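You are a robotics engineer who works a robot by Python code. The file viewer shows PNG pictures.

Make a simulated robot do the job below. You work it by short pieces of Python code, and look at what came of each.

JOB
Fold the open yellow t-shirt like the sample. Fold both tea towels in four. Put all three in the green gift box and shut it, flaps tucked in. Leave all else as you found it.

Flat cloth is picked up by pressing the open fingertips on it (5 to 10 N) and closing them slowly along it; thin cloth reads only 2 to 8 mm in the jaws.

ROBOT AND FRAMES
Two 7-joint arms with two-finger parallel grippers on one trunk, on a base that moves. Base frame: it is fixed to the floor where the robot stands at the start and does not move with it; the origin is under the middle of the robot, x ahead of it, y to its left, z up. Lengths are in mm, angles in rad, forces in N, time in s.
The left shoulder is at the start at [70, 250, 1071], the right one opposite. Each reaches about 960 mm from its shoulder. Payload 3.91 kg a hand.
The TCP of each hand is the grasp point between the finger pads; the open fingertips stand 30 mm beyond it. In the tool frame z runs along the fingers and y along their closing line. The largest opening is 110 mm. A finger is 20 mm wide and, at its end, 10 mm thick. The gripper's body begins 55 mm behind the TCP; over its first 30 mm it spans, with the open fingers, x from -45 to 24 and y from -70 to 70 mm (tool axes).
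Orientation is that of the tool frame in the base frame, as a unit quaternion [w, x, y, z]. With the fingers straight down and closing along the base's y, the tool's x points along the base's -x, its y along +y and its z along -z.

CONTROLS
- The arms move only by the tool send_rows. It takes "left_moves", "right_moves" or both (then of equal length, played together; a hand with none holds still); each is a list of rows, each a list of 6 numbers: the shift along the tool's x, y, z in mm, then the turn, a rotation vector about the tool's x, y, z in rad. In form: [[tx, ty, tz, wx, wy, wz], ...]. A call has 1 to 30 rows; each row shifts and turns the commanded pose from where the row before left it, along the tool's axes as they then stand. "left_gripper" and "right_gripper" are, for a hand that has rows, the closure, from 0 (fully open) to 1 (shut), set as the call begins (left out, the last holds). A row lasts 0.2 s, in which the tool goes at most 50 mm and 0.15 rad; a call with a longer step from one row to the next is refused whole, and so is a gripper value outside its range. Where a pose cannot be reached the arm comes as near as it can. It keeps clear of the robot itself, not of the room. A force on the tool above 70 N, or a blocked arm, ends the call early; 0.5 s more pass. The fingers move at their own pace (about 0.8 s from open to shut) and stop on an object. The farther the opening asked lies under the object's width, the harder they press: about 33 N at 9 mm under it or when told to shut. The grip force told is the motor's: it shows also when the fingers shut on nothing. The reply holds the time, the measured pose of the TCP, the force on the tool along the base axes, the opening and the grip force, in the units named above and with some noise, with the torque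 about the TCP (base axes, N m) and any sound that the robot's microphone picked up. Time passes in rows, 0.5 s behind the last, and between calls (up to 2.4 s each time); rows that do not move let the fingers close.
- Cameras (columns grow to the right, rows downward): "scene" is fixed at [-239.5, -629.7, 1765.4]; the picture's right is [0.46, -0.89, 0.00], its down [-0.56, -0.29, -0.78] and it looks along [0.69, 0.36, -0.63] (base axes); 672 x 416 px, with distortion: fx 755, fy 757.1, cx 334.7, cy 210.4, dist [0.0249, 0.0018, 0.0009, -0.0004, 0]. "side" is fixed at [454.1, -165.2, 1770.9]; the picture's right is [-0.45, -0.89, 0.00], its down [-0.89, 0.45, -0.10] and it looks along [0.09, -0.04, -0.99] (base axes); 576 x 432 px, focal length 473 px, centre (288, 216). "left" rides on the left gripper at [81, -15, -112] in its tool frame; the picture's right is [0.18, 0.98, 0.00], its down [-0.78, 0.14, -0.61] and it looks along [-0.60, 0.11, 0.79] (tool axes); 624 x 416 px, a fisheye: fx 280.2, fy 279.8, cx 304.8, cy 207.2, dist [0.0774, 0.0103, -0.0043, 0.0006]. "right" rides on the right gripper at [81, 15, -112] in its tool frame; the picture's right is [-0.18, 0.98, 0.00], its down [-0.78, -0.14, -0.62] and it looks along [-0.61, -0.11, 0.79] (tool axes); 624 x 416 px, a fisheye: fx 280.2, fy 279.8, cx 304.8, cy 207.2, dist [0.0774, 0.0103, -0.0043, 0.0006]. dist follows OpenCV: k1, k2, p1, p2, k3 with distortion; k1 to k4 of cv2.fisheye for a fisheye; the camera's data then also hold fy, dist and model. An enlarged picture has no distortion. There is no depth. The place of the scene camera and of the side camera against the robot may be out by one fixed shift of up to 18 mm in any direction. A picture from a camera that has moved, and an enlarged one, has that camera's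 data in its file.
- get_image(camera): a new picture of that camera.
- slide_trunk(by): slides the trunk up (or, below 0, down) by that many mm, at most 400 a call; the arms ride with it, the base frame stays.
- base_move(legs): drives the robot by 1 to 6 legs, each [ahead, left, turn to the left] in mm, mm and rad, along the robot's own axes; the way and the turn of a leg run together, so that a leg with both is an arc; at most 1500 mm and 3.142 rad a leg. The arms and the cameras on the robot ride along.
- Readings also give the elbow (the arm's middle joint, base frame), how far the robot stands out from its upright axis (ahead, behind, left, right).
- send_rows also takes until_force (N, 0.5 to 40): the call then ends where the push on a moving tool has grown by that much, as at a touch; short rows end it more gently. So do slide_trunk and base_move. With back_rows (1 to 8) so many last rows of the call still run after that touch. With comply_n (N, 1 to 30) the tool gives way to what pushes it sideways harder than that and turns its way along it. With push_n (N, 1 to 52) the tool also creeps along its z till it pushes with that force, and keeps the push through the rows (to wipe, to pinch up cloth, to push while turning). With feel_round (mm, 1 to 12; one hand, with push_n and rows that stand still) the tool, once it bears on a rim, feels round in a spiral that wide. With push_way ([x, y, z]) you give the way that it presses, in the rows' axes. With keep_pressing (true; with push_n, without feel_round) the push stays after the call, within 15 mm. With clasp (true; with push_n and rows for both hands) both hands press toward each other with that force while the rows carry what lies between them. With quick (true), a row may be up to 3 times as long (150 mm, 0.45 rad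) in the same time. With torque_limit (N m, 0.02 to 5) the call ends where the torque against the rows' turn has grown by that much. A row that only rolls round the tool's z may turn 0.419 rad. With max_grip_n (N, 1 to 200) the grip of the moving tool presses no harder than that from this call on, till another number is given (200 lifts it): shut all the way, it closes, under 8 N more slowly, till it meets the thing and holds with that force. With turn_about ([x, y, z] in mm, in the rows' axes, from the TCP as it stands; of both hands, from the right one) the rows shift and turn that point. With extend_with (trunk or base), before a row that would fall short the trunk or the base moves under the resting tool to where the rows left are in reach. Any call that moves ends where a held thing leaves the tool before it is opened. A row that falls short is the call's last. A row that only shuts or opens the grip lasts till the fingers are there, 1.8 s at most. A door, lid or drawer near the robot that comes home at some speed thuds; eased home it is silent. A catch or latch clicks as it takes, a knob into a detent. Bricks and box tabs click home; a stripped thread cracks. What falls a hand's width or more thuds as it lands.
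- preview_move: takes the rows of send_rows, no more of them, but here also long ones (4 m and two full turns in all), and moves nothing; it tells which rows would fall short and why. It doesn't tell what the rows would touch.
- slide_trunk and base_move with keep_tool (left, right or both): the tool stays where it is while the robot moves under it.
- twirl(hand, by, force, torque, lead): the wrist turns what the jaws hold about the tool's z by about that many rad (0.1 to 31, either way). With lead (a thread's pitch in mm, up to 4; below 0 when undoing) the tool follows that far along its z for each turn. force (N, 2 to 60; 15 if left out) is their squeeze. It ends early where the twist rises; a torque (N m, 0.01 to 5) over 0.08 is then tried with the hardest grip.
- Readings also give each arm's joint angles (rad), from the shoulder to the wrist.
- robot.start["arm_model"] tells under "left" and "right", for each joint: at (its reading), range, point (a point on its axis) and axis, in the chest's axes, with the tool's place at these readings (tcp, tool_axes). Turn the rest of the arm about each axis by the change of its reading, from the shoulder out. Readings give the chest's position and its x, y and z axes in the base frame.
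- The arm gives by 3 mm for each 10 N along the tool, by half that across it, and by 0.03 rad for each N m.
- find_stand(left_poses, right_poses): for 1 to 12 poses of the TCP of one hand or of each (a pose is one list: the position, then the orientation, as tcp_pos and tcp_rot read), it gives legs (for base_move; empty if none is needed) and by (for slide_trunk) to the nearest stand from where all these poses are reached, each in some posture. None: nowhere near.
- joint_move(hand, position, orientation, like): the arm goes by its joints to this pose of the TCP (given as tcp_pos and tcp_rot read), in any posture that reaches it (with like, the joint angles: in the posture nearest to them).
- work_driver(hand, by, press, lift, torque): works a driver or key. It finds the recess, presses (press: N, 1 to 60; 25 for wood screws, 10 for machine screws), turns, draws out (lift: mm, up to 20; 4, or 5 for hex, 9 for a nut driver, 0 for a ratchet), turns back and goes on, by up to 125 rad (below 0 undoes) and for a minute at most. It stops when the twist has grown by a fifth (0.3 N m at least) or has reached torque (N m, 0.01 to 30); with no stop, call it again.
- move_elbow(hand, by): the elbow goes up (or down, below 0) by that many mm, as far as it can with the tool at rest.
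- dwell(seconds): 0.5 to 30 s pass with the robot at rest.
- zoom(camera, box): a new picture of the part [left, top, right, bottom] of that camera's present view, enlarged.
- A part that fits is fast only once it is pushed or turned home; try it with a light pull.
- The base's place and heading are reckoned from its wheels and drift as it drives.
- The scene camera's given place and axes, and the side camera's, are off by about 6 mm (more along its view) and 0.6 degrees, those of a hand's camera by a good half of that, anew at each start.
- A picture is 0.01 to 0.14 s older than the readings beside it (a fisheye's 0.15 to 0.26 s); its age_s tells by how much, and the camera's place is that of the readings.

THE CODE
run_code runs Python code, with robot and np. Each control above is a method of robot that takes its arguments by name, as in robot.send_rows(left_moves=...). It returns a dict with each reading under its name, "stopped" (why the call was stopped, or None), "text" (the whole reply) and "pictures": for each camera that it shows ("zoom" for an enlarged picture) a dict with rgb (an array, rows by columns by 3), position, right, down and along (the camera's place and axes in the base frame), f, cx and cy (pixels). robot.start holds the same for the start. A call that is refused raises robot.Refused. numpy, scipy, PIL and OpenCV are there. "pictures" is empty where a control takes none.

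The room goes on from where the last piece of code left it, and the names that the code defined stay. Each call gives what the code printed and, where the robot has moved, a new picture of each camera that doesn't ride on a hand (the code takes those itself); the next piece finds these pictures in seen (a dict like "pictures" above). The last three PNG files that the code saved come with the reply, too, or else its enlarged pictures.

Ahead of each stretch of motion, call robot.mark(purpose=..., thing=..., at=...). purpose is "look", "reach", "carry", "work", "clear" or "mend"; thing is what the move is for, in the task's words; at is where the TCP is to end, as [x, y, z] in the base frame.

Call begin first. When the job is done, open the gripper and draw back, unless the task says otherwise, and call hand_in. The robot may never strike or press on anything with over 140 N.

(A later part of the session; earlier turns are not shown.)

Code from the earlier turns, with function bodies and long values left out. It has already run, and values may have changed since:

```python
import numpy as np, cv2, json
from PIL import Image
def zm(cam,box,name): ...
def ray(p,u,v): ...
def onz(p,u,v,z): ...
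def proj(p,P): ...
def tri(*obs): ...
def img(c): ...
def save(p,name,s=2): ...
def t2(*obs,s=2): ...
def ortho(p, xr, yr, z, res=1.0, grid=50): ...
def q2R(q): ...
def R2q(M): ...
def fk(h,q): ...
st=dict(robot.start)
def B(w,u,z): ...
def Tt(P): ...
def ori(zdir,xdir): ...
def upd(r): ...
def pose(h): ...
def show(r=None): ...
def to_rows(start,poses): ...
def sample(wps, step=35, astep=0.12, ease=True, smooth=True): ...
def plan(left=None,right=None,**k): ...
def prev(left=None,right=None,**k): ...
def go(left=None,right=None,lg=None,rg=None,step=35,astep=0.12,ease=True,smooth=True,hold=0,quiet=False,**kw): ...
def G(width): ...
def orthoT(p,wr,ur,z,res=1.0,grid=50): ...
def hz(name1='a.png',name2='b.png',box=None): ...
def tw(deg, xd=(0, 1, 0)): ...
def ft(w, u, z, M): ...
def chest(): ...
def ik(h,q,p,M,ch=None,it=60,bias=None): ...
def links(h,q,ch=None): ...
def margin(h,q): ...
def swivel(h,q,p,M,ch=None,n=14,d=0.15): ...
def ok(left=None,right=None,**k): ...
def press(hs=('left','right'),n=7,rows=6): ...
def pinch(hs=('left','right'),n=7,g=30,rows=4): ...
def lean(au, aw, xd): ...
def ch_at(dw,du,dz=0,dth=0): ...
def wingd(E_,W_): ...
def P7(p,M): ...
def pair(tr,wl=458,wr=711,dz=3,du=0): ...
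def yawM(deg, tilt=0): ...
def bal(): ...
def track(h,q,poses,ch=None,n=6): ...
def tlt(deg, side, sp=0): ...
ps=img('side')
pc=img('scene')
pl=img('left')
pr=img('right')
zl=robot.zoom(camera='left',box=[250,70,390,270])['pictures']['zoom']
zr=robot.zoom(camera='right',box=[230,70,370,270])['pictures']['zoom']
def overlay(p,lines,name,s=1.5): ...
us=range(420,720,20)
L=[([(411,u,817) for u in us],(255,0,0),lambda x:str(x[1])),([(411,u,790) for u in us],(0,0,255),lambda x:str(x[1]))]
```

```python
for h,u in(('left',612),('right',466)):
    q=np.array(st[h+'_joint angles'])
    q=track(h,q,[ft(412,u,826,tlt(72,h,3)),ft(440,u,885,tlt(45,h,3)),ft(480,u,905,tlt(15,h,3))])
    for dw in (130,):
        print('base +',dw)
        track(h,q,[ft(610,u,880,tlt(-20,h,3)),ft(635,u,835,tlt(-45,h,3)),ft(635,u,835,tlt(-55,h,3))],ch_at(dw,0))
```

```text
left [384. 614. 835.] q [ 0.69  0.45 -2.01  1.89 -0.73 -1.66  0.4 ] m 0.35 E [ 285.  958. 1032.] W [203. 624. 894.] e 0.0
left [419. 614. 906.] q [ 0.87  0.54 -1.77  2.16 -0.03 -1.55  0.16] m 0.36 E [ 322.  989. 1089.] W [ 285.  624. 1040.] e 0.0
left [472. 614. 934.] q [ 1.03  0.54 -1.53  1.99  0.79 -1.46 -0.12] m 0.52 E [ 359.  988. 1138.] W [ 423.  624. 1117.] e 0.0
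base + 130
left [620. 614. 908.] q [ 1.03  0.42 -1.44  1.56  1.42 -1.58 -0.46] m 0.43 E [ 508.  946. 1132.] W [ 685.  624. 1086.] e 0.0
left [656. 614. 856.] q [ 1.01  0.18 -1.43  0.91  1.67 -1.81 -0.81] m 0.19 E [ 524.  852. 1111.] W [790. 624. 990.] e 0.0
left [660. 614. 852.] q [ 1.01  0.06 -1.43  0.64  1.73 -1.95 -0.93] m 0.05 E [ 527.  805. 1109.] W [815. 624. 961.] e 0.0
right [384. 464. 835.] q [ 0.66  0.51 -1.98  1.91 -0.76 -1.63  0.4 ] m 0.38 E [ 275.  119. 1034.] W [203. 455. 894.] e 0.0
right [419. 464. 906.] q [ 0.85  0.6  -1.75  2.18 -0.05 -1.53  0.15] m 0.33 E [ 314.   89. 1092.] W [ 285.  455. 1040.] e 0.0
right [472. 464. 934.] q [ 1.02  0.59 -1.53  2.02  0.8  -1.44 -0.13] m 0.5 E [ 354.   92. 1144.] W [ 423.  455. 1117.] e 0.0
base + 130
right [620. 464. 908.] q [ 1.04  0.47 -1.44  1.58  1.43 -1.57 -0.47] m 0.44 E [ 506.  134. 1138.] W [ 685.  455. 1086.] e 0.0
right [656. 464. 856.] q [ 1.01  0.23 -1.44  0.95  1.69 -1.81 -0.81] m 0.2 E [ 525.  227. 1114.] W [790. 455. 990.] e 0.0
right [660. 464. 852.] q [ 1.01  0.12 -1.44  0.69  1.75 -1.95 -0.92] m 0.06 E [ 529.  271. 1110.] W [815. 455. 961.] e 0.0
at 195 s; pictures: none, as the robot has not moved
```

```python
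ML=tlt(72,'left',3); MR=tlt(72,'right',3)
Lw=[ft(378,583,811,ML),ft(413,580,809,ML)]
Rw=[ft(378,464,831,MR),ft(412,463,831,MR)]
if ok(Lw,Rw,step=18):
    robot.mark(purpose='reach',thing='green tea towel, near corners',at=list(B(384,612,840)))
    go(Lw,Rw,lg=G(50),rg=G(50),step=18)
    zl2=robot.zoom(camera='left',box=[230,70,410,270])['pictures']['zoom']; zr2=robot.zoom(camera='right',box=[210,70,390,270])['pictures']['zoom']
    overlay(zl2,L,'a.png'); overlay(zr2,L,'b.png')
```

```text
6 rows: every row is in reach
  > left joints allow a turn about the tool's z of: [3.84, -2.967]
  > right joints allow a turn about the tool's z of: [2.443, -3.142]
left wuz [384.6 581.4 818.3] z [ 0.95 -0.06 -0.31] x [ 0.05  1.   -0.02] F [ 0.4  0.2 -0.2] w 49.4 gf 0.1 elb [ 270.  933. 1009.] q [ 0.62  0.39 -1.94  1.81 -0.76 -1.62  0.37]
right wuz [384.  461.  840.5] z [ 0.95  0.05 -0.31] x [ 0.05 -1.   -0.02] F [ 0.  -0.3 -0.2] w 49.6 gf 0.0 elb [ 258.  109. 1027.] q [ 0.61  0.54 -1.91  1.94 -0.81 -1.6   0.34]
t 196.9 base [-11. 545.] -0.09 chest z 1320.3
at 197 s; pictures: scene, side, a.png, b.png
```

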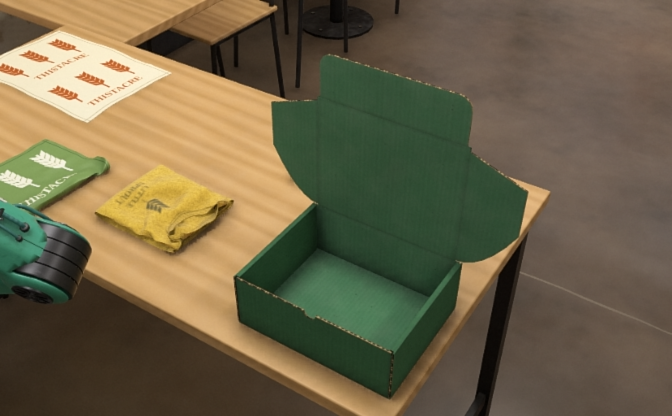

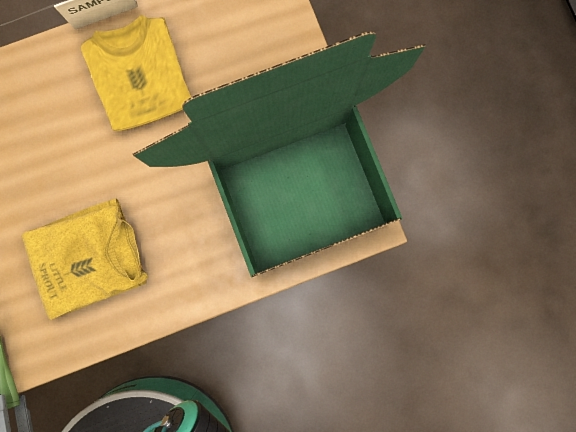

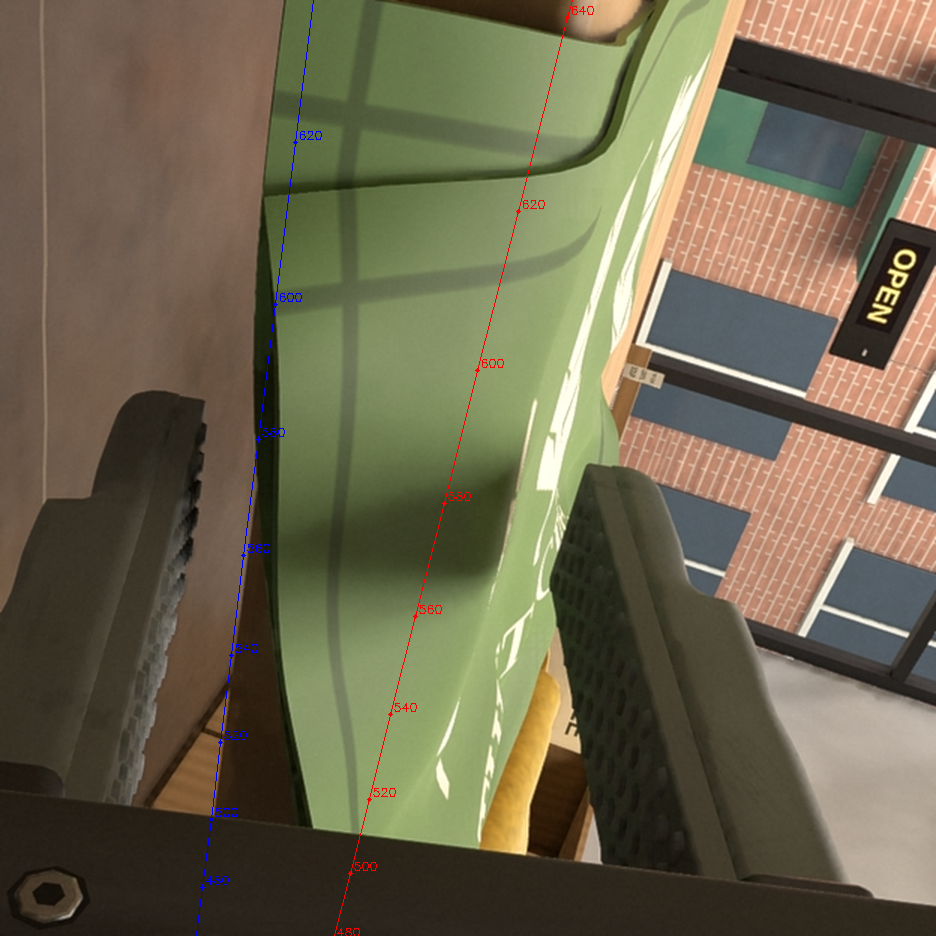

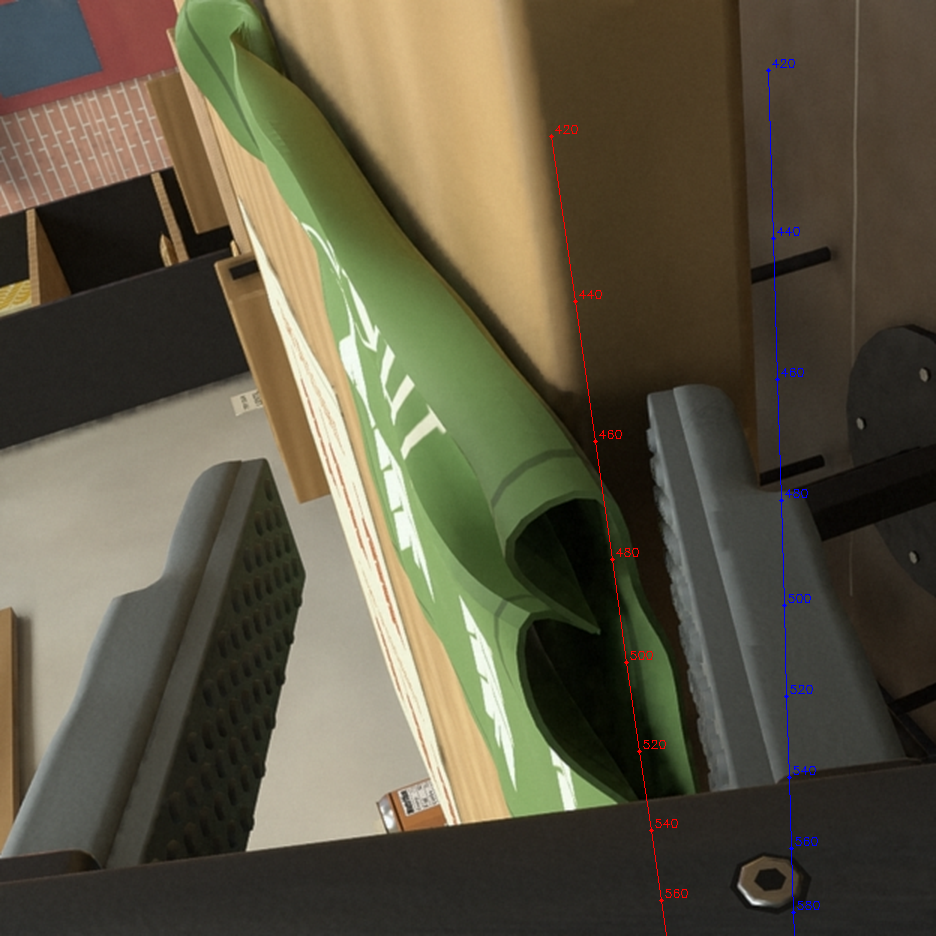

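```python
X,e=t2((zl,313,239),(zl2,265,197),s=1.5); print('top corner',Tt(X).round(1),e)
X,e=t2((zl,365,299),(zl2,351,296),s=1.5); print('top stripe cross',Tt(X).round(1),e)
X,e=t2((zl,371,193),(zl2,354,120),s=1.5); print('bottom stripe cross',Tt(X).round(1),e)
X,e=t2((zr,408,385),(zr2,599,633),s=1.5); print('pleat tip',Tt(X).round(1),e)
X,e=t2((zr,372,250),(zr2,585,498),s=1.5); print('tube end',Tt(X).round(1),e)
def line_wz(obs,s=1.5):
    A=[];b=[]
    for p,x,y in obs:
        o,d=ray(p,(x+.5)/s-.5,(y+.5)/s-.5); o=Tt(o); d=Tt(d); n=np.array([-d[2],d[0]]); n/=np.linalg.norm(n); A.append(n); b.append(n@o[[0,2]])
    return np.linalg.lstsq(np.array(A),np.array(b),rcond=None)[0].round(1)
print('right bottom edge',line_wz([(zr,525,120),(zr2,745,250)]))
print('right rim',line_wz([(zr,363,120),(zr2,550,250)]))
print('left rim',line_wz([(zl,523,120),(zl2,571,20)]))
```

```text
top corner [425.8 605.8 781.2] [0.8, 0.8]
top stripe cross [557.8 533.7 758. ] [0.2, 0.2]
bottom stripe cross [402.3 626.5 798.2] [1.1, 1.1]
pleat tip [399.1 482.1 824.1] [0.0, 0.0]
tube end [390.8 454.3 825.8] [0.1, 0.1]
right bottom edge [418.1 790.4]
right rim [411.3 819. ]
left rim [413.1 817.2]
at 197 s; pictures: none, as the robot has not moved
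```

```python
Lw=[ft(415.5,586,826,ML),ft(415.5,598,833,ML),ft(415.5,612,835,ML)]
Rw=[ft(413,464,831,MR),ft(414,465,831,MR),ft(414,465,831,MR)]
go(Lw,Rw,step=8)
hz()
```

```text
> left joints allow a turn about the tool's z of: [3.84, -3.491]
  > right joints allow a turn about the tool's z of: [3.491, -3.84]
left wuz [386.6 614.1 844.3] z [ 0.95 -0.06 -0.31] x [ 0.05  1.   -0.02] F [0.6 0.4 0.1] w 49.4 gf 0.0 elb [ 268.  968. 1027.] q [ 0.64  0.49 -1.94  1.92 -0.77 -1.62  0.34]
right wuz [385.7 463.4 840.2] z [ 0.95  0.05 -0.31] x [ 0.05 -1.   -0.02] F [-0.2 -0.4 -0.3] w 49.6 gf 0.1 elb [ 259.  110. 1026.] q [ 0.61  0.53 -1.91  1.93 -0.8  -1.6   0.34]
t 198.7 base [-11. 545.] -0.09 chest z 1320.3
at 199 s; pictures: scene, side, a.png, b.png
```

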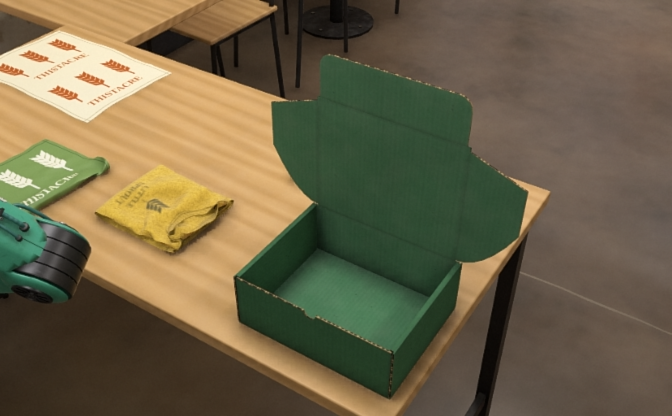

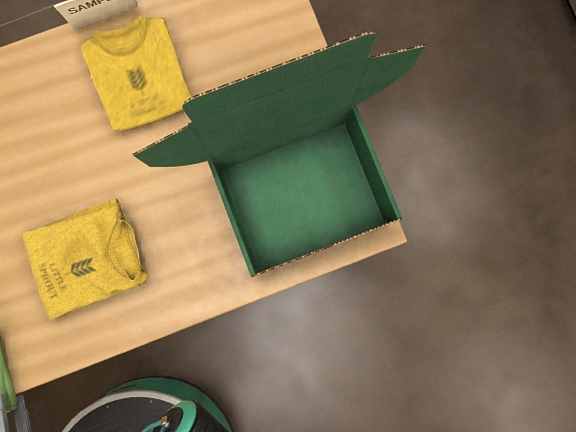

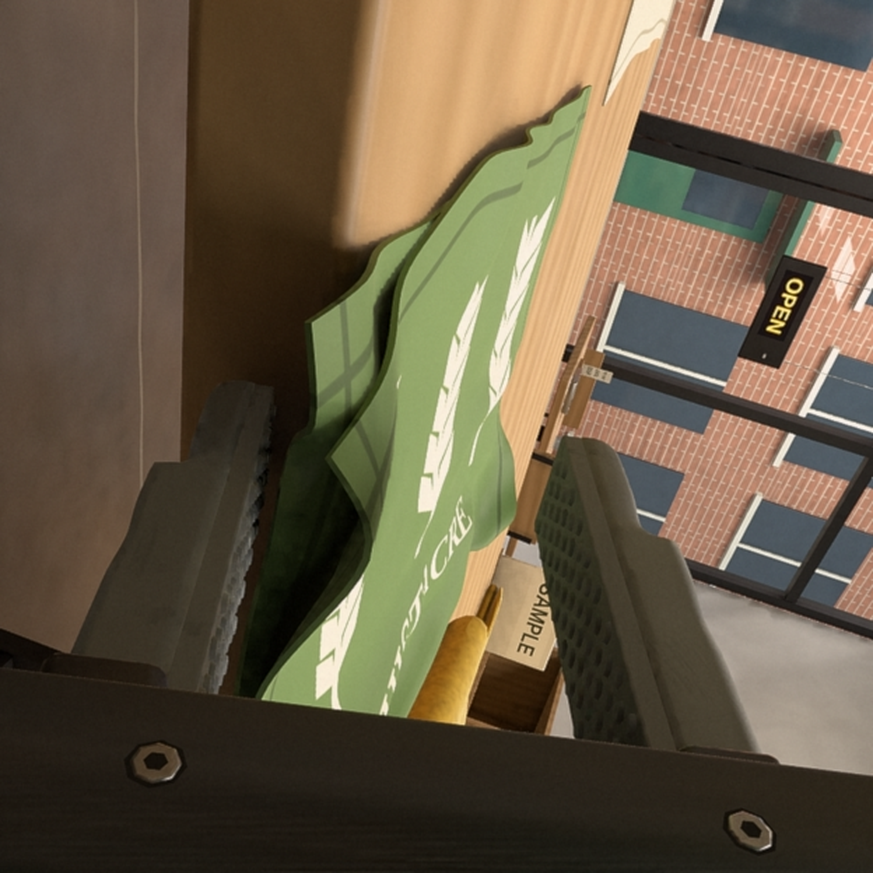

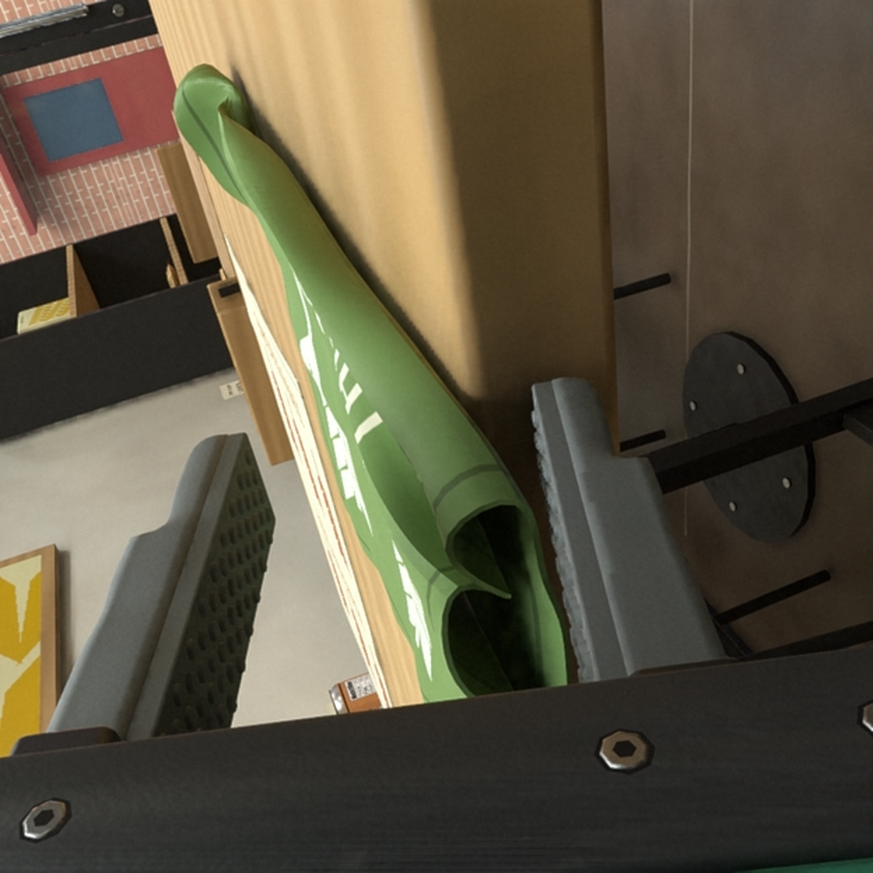

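```python
zl3=robot.zoom(camera='left',box=[190,70,430,270])['pictures']['zoom']
def along(p,x,y,s,ws):
    o,d=ray(p,(x+.5)/s-.5,(y+.5)/s-.5); o=Tt(o); d=Tt(d)
    return [(o+d*(w-o[0])/d[0]).round(0).tolist() for w in ws]
for nm,(x,y) in dict(botcorner=(308,322),bothem1=(312,425),bothem2=(290,440),bothem3=(243,690),topcorner=(330,460),tophem=(370,545),tophem2=(260,695),tip=(272,385),rimside=(378,250),topside=(400,280)).items():
    print(nm,along(zl3,x,y,1.4,(380,390,400,410)))
p=robot.zoom(camera='left',box=[240,130,320,240])['pictures']['zoom']
a=(np.clip((p['rgb']/255.)**0.6,0,1)*255).astype(np.uint8); save(a,'a.png',1.5)
```

```text
botcorner [[380.0, 648.0, 826.0], [390.0, 643.0, 822.0], [400.0, 637.0, 818.0], [410.0, 632.0, 814.0]]
bothem1 [[380.0, 633.0, 828.0], [390.0, 627.0, 824.0], [400.0, 620.0, 821.0], [410.0, 613.0, 817.0]]
bothem2 [[380.0, 630.0, 825.0], [390.0, 623.0, 821.0], [400.0, 616.0, 817.0], [410.0, 608.0, 813.0]]
bothem3 [[380.0, 575.0, 821.0], [390.0, 562.0, 817.0], [400.0, 550.0, 813.0], [410.0, 537.0, 808.0]]
topcorner [[380.0, 629.0, 831.0], [390.0, 622.0, 828.0], [400.0, 614.0, 825.0], [410.0, 607.0, 821.0]]
tophem [[380.0, 617.0, 839.0], [390.0, 608.0, 837.0], [400.0, 600.0, 834.0], [410.0, 592.0, 832.0]]
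tophem2 [[380.0, 575.0, 824.0], [390.0, 563.0, 820.0], [400.0, 550.0, 817.0], [410.0, 538.0, 813.0]]
tip [[380.0, 637.0, 822.0], [390.0, 631.0, 817.0], [400.0, 625.0, 813.0], [410.0, 618.0, 809.0]]
rimside [[380.0, 660.0, 833.0], [390.0, 655.0, 830.0], [400.0, 651.0, 827.0], [410.0, 647.0, 824.0]]
topside [[380.0, 657.0, 837.0], [390.0, 652.0, 834.0], [400.0, 648.0, 831.0], [410.0, 644.0, 828.0]]
at 199 s; pictures: a.png
```

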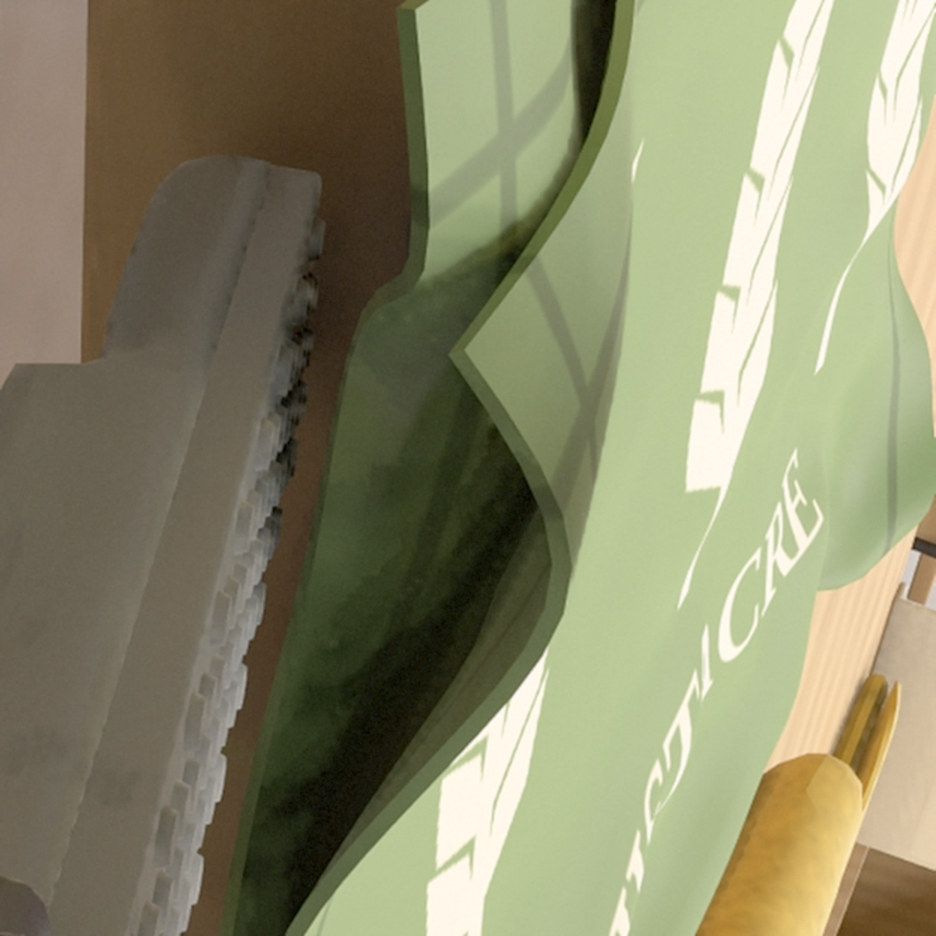

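```python
Lw=[ft(413,613,828,ML)]
Rw=[ft(412,465,826,MR)]
go(Lw,Rw,lg=1,rg=1,step=3,hold=2,max_grip_n=20)
hz()
```

```text
> left_mean force: [0.58, 0.31, 0.2]
  > right_mean force: [-0.08, -0.11, 0.05]
  > left joints allow a turn about the tool's z of: [3.84, -3.491]
  > right joints allow a turn about the tool's z of: [2.967, -3.84]
left wuz [385.1 614.4 837.5] z [ 0.95 -0.05 -0.31] x [ 0.05  1.   -0.01] F [-0.3 -0.   0.3] w 3.1 gf 6.5 elb [ 269.  966. 1025.] q [ 0.64  0.48 -1.95  1.91 -0.76 -1.63  0.35]
right wuz [383.  463.4 835.3] z [ 0.95  0.06 -0.31] x [ 0.06 -1.   -0.02] F [-0.2 -0.4  0. ] w 12.0 gf 13.5 elb [ 260.  111. 1026.] q [ 0.61  0.53 -1.92  1.92 -0.8  -1.6   0.36]
t 200.4 base [-11. 545.] -0.09 chest z 1319.9
at 201 s; pictures: scene, side, a.png, b.png
```

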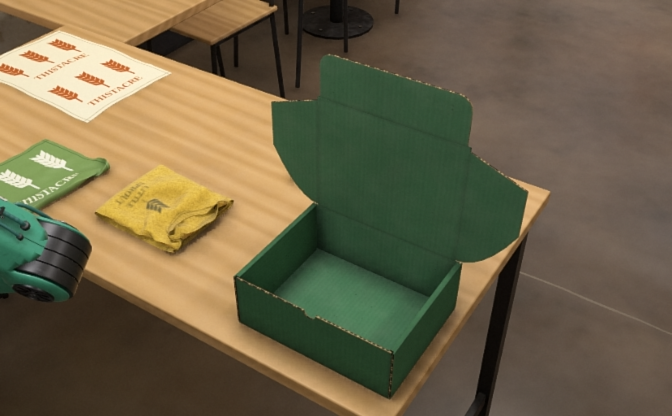

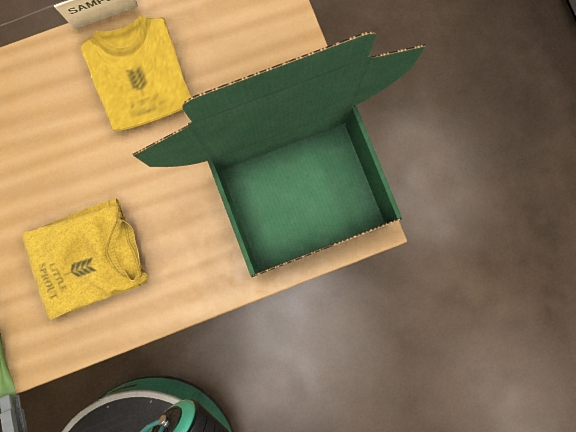

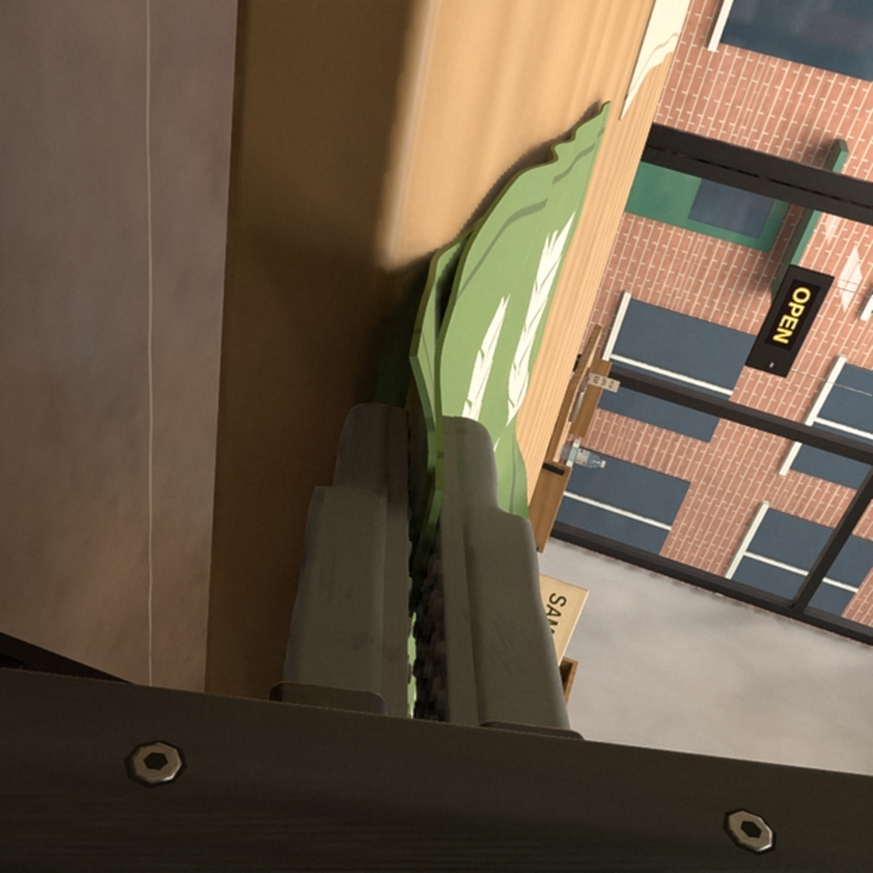

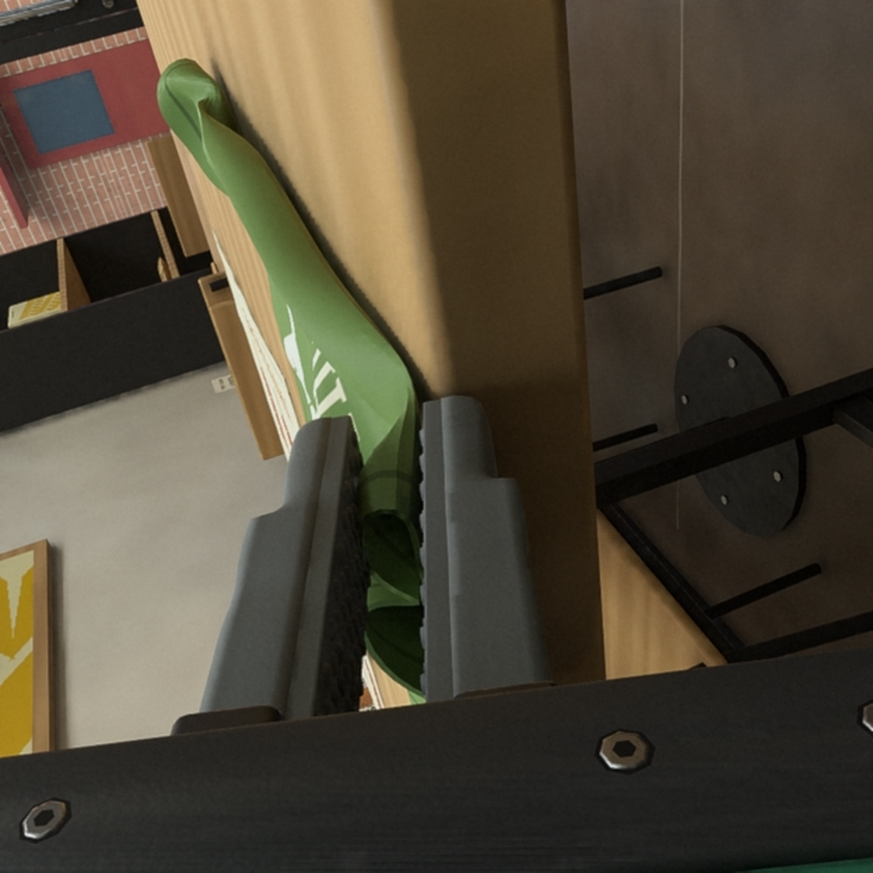

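```python
uL,uR=613,465
Lw=[ft(424,uL,862,tlt(55,'left',3)),ft(442,uL,884,tlt(32,'left',3)),ft(460,uL,892,tlt(8,'left',3))]
Rw=[ft(424,uR,862,tlt(55,'right',3)),ft(442,uR,884,tlt(32,'right',3)),ft(460,uR,892,tlt(8,'right',3))]
if ok(Lw,Rw,step=25):
    robot.mark(purpose='work',thing='green tea towel, second fold',at=list(B(660,613,856)))
    r=go(Lw,Rw,step=25)
    if not r['stopped'] and min(st['left_grip_width'],st['right_grip_width'])>1.2:
        r=upd(robot.base_move(legs=[[135,0,0]])); show(r)
    pl=img('left'); pr=img('right')
    save(pl,'a.png',2); save(pr,'b.png',2)
```

```text
11 rows: every row is in reach
  > left joints allow a turn about the tool's z of: [3.316, -4.189]
  > right joints allow a turn about the tool's z of: [4.189, -3.316]
left wuz [455.6 614.7 921.4] z [ 0.14 -0.06 -0.99] x [ 0.01  1.   -0.06] F [0.3 0.1 0. ] w 2.9 gf 20.0 elb [ 343.  986. 1113.] q [ 0.94  0.54 -1.44  1.99  0.86 -1.52 -0.18]
right wuz [456.3 463.3 922.5] z [ 0.14  0.05 -0.99] x [ 0.01 -1.   -0.05] F [ 0.  -0.2 -0.2] w 10.9 gf 19.1 elb [ 341.   92. 1118.] q [ 0.93  0.59 -1.43  2.01  0.87 -1.5  -0.18]
t 204.2 base [-11. 545.] -0.09 chest z 1320.0
left wuz [586.9 615.4 922.1] z [ 0.15 -0.05 -0.99] x [ 0.01  1.   -0.05] F [0.3 0.3 0. ] w 2.9 gf 20.3 elb [ 475.  987. 1113.] q [ 0.94  0.54 -1.44  1.99  0.86 -1.52 -0.18]
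right wuz [587.7 463.6 922.4] z [ 0.14  0.05 -0.99] x [ 0.01 -1.   -0.05] F [-0.1 -0.5  0.3] w 10.9 gf 19.2 elb [ 473.   92. 1118.] q [ 0.93  0.59 -1.44  2.01  0.87 -1.5  -0.18]
t 206.2 base [121. 544.] -0.084 chest z 1319.9
at 206 s; pictures: scene, side, a.png, b.png
```

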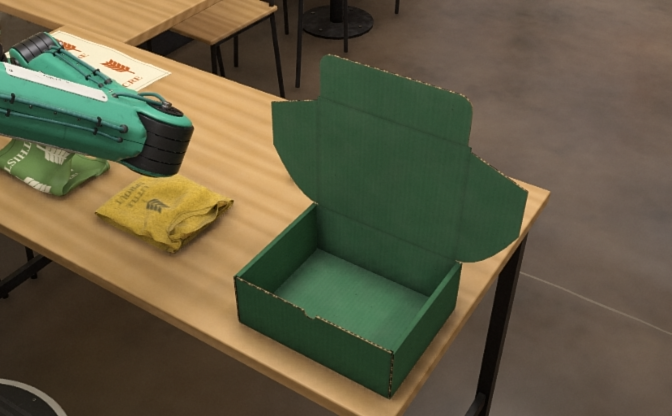

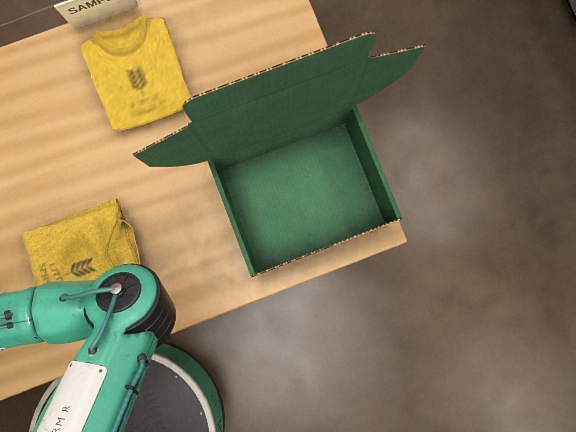

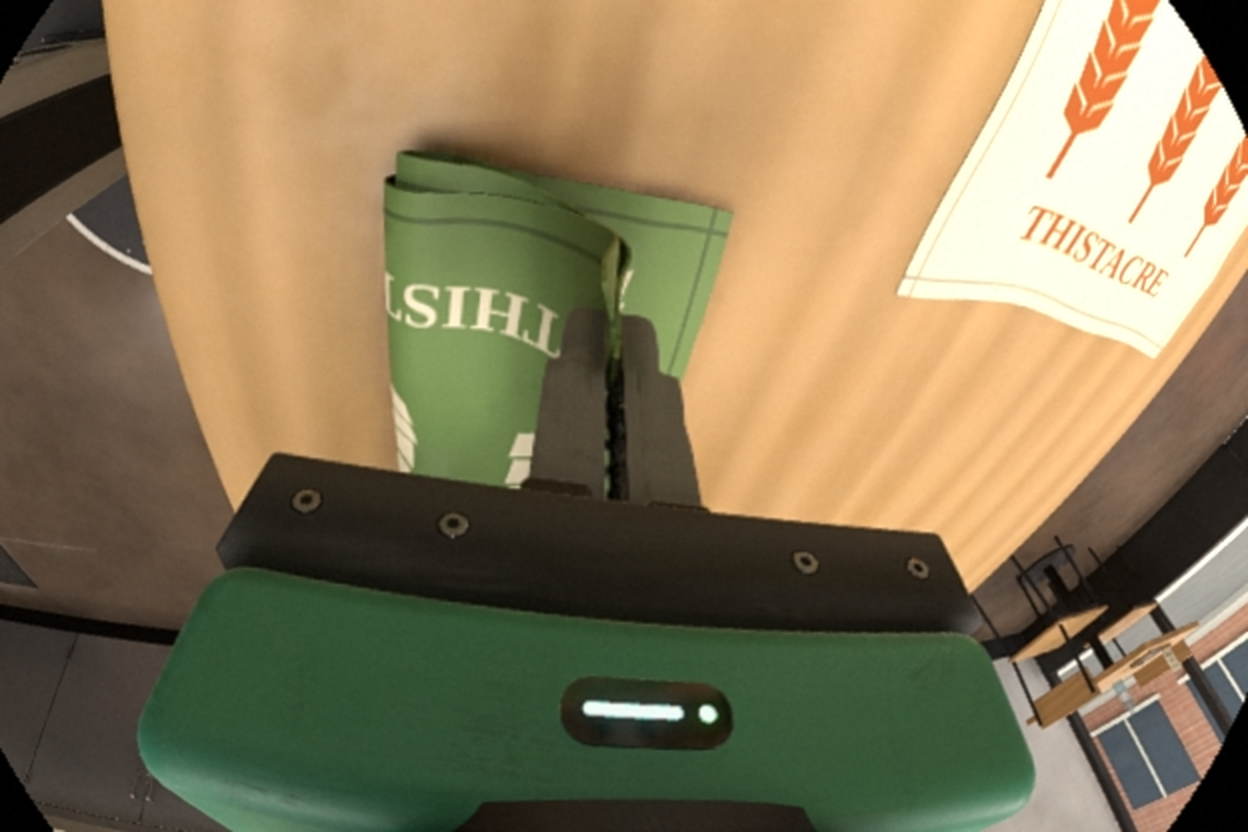

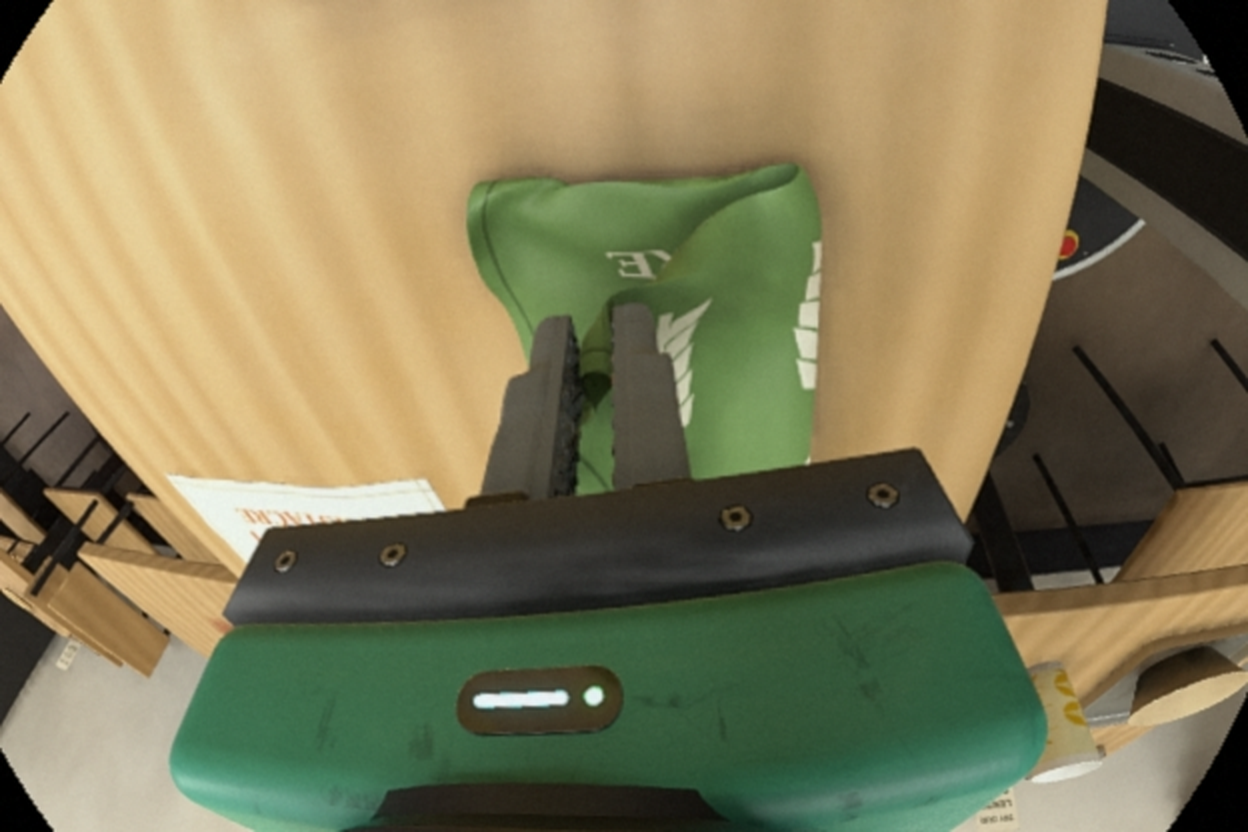

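```python
a=orthoT(pl,(470,720),(420,720),821,0.4,20); b=orthoT(pr,(470,720),(380,680),823,0.4,20)
save(a,'a.png',1.3) if not isinstance(a,Image.Image) else a.save('a.png')
save(b,'b.png',1.3) if not isinstance(b,Image.Image) else b.save('b.png')
for nm,p,x,y,z in(('far free',pl,733,212,821),('L fold out',pl,385,180,832),('L fold in',pl,398,154,828),('far foldcorner',pr,470,205,828),('far edge',pr,528,350,821),('R fold',pr,818,215,830),('white near corner',pl,899,294,819),('white far corner',pl,1155,357,819)):
    print(nm,Tt(onz(p,(x+.5)/2-.5,(y+.5)/2-.5,z)).round())
```

```text
far free [648. 632. 821.]
L fold out [515. 634. 832.]
L fold in [519. 642. 828.]
far foldcorner [652. 440. 828.]
far edge [651. 515. 821.]
R fold [522. 459. 830.]
white near corner [748. 607. 819.]
white far corner [1025.  601.  819.]
at 206 s; pictures: a.png, b.png
```

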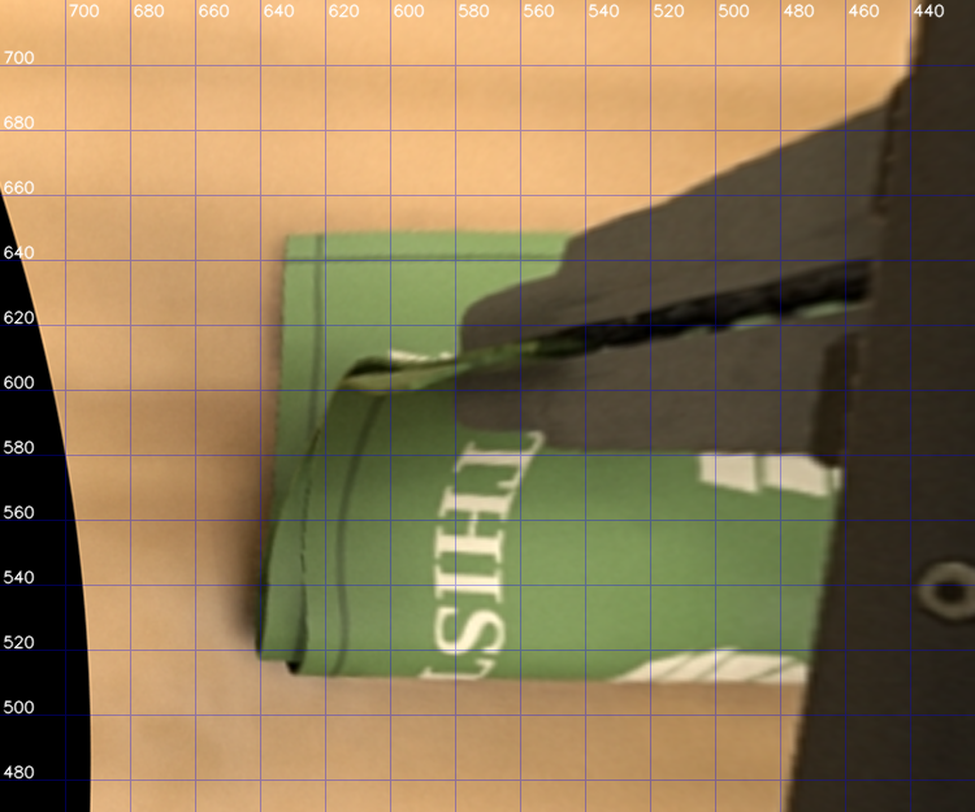

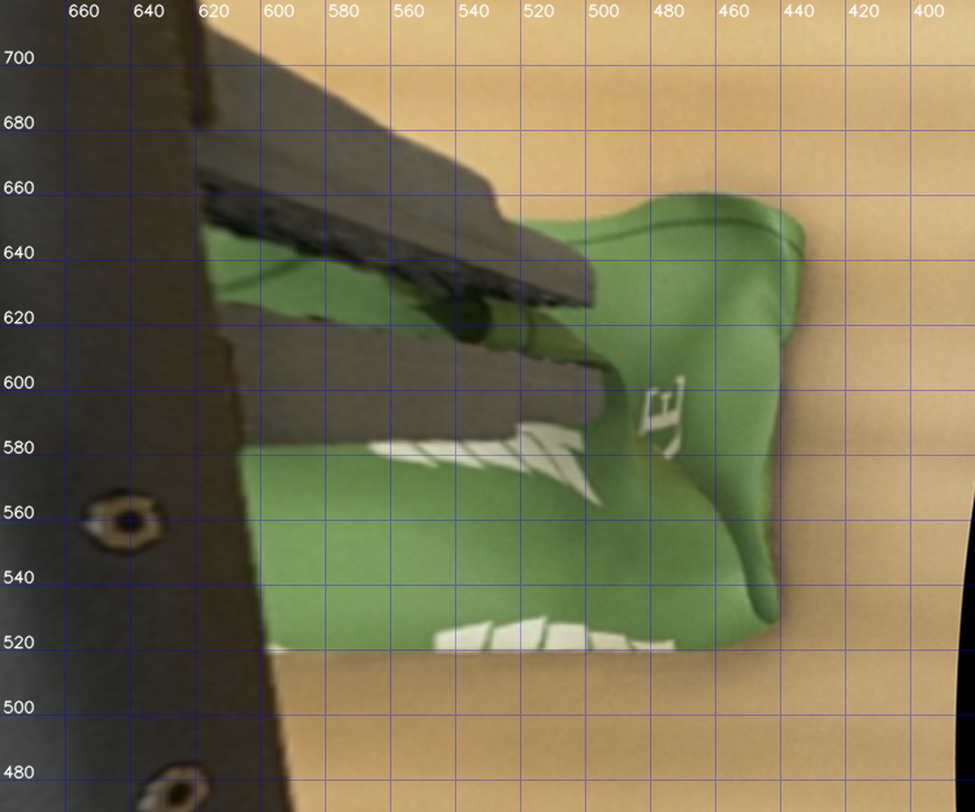

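```python
Lw=[ft(612,612,873,tlt(-20,'left',3)),ft(629,610,835,tlt(-45,'left',3))]
Rw=[ft(612,460,875,tlt(-20,'right',3)),ft(629,456,843,tlt(-45,'right',3))]
if ok(Lw,Rw,step=22):
    r=go(Lw,Rw,step=22)
    hz(box=[150,40,470,300])
```

```text
9 rows: every row is in reach
  > left joints allow a turn about the tool's z of: [2.094, -3.665]
  > right joints allow a turn about the tool's z of: [3.665, -2.094]
left wuz [650.7 611.  856.6] z [-0.71 -0.06 -0.71] x [-0.04  1.   -0.04] F [ 0.9 -1.3  3. ] w 2.9 gf 20.4 elb [ 515.  859. 1094.] q [ 0.95  0.2  -1.33  0.99  1.59 -1.85 -0.76]
right wuz [650.4 454.5 864.1] z [-0.7   0.06 -0.71] x [-0.04 -1.   -0.04] F [-0.   0.5 -0.2] w 10.2 gf 19.5 elb [ 514.  205. 1099.] q [ 0.96  0.28 -1.33  1.06  1.61 -1.85 -0.75]
t 208.6 base [121. 544.] -0.084 chest z 1320.1
at 209 s; pictures: scene, side, a.png, b.png
```

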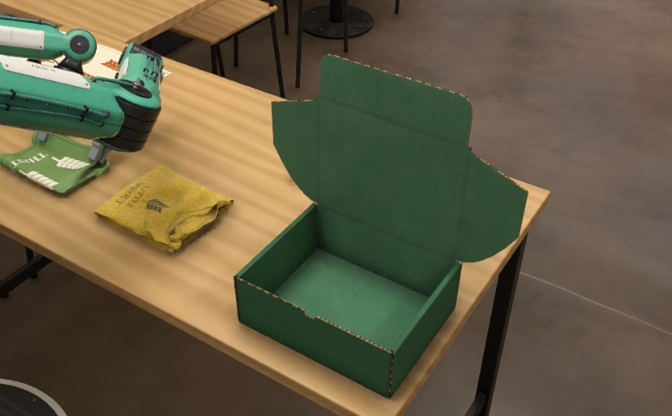

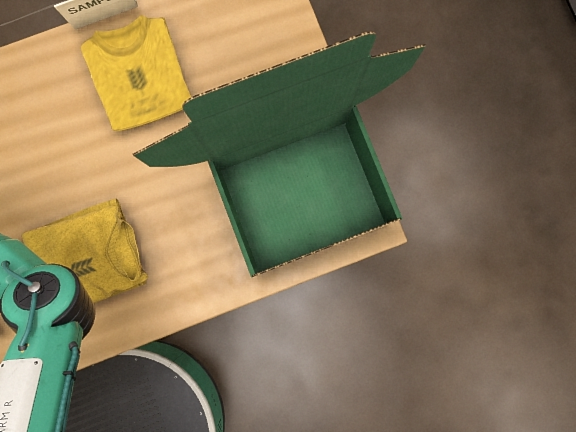

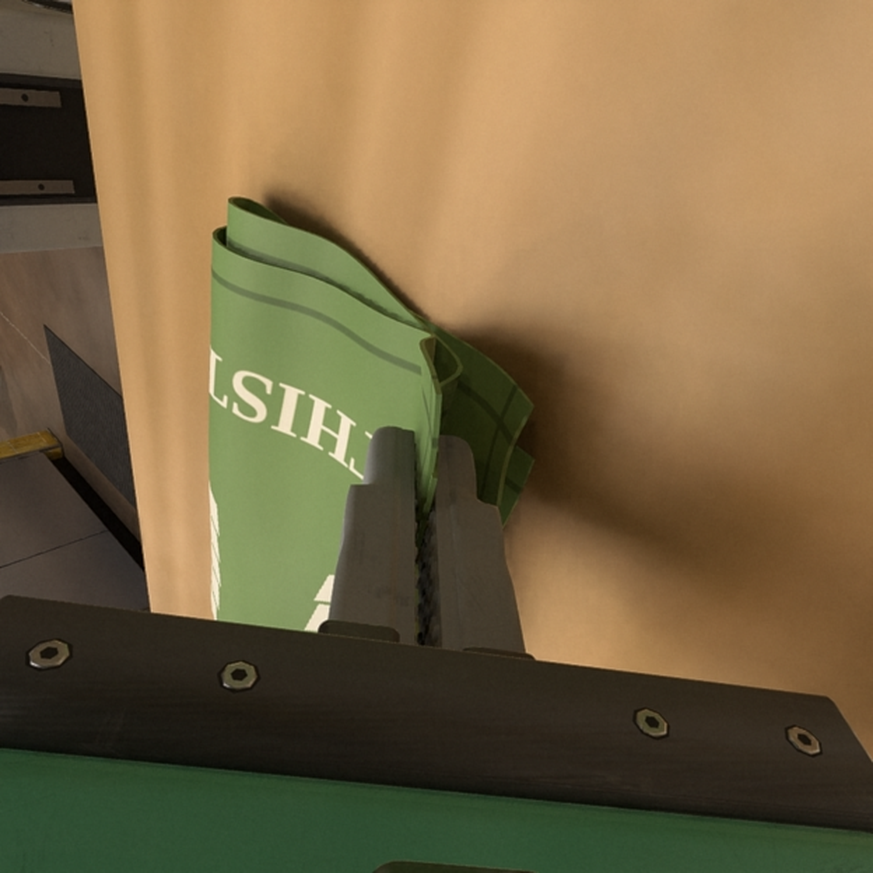

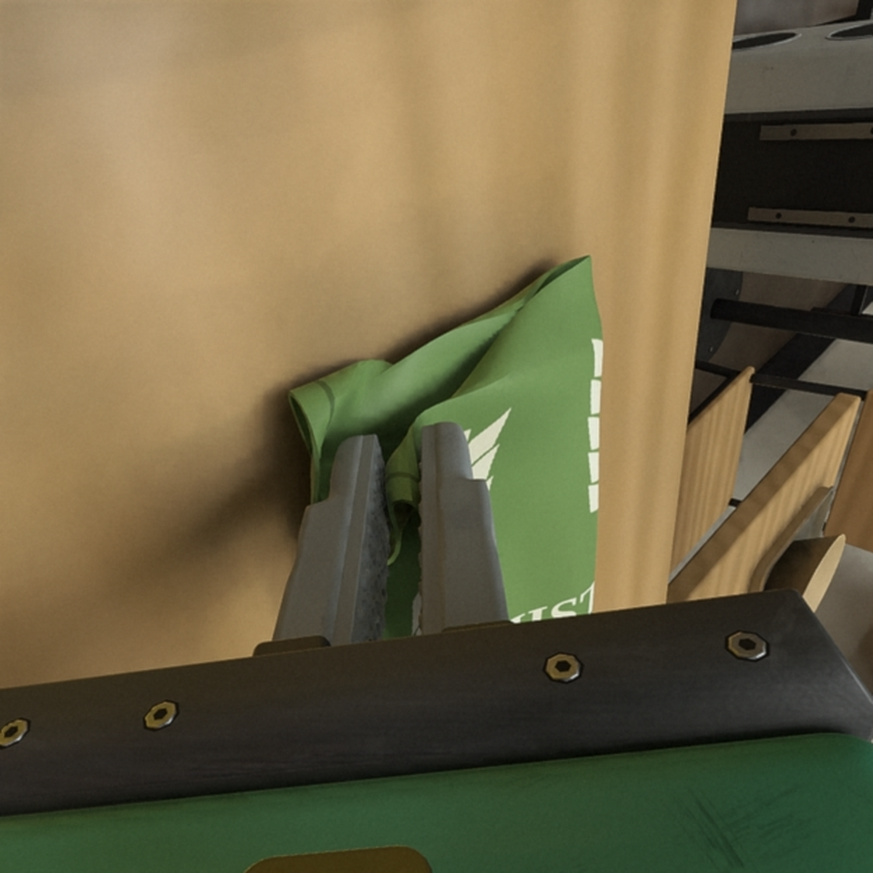

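```python
Ml45=tlt(-45,'left',3); Mr45=tlt(-45,'right',3)
Lw=[ft(628,610,841,Ml45),ft(633,610,843,Ml45),ft(662,610,858,Ml45),ft(680,625,930,tlt(-20,'left',3))]
Rw=[ft(628,456,848,Mr45),ft(633,456,850,Mr45),ft(662,456,866,Mr45),ft(680,470,935,tlt(-20,'right',3))]
if ok(Lw,Rw,step=15):
    robot.mark(purpose='clear',thing='green tea towel',at=list(B(690,625,958)))
    go(Lw[:2],Rw[:2],lg=G(20),rg=G(27),step=4,quiet=True)
    r=go(Lw[2:],Rw[2:],step=22)
    pl=img('left'); pr=img('right')
    hz(box=[150,20,470,280])
```

```text
10 rows: every row is in reach
  > left joints allow a turn about the tool's z of: [2.443, -3.665]
  > right joints allow a turn about the tool's z of: [3.665, -2.443]
left wuz [690.4 626.1 959. ] z [-0.34 -0.05 -0.94] x [-0.01  1.   -0.05] F [ 0.  -0.3 -0.4] w 19.8 gf 0.0 elb [ 527.  932. 1149.] q [ 1.09  0.39 -1.31  1.42  1.44 -1.72 -0.57]
right wuz [689.6 467.9 964.1] z [-0.34  0.05 -0.94] x [-0.02 -1.   -0.05] F [-0.6 -0.4 -0.3] w 27.1 gf 0.1 elb [ 529.  159. 1152.] q [ 1.09  0.4  -1.31  1.44  1.44 -1.72 -0.55]
t 211.8 base [121. 544.] -0.084 chest z 1319.7
at 212 s; pictures: scene, side, a.png, b.png
```

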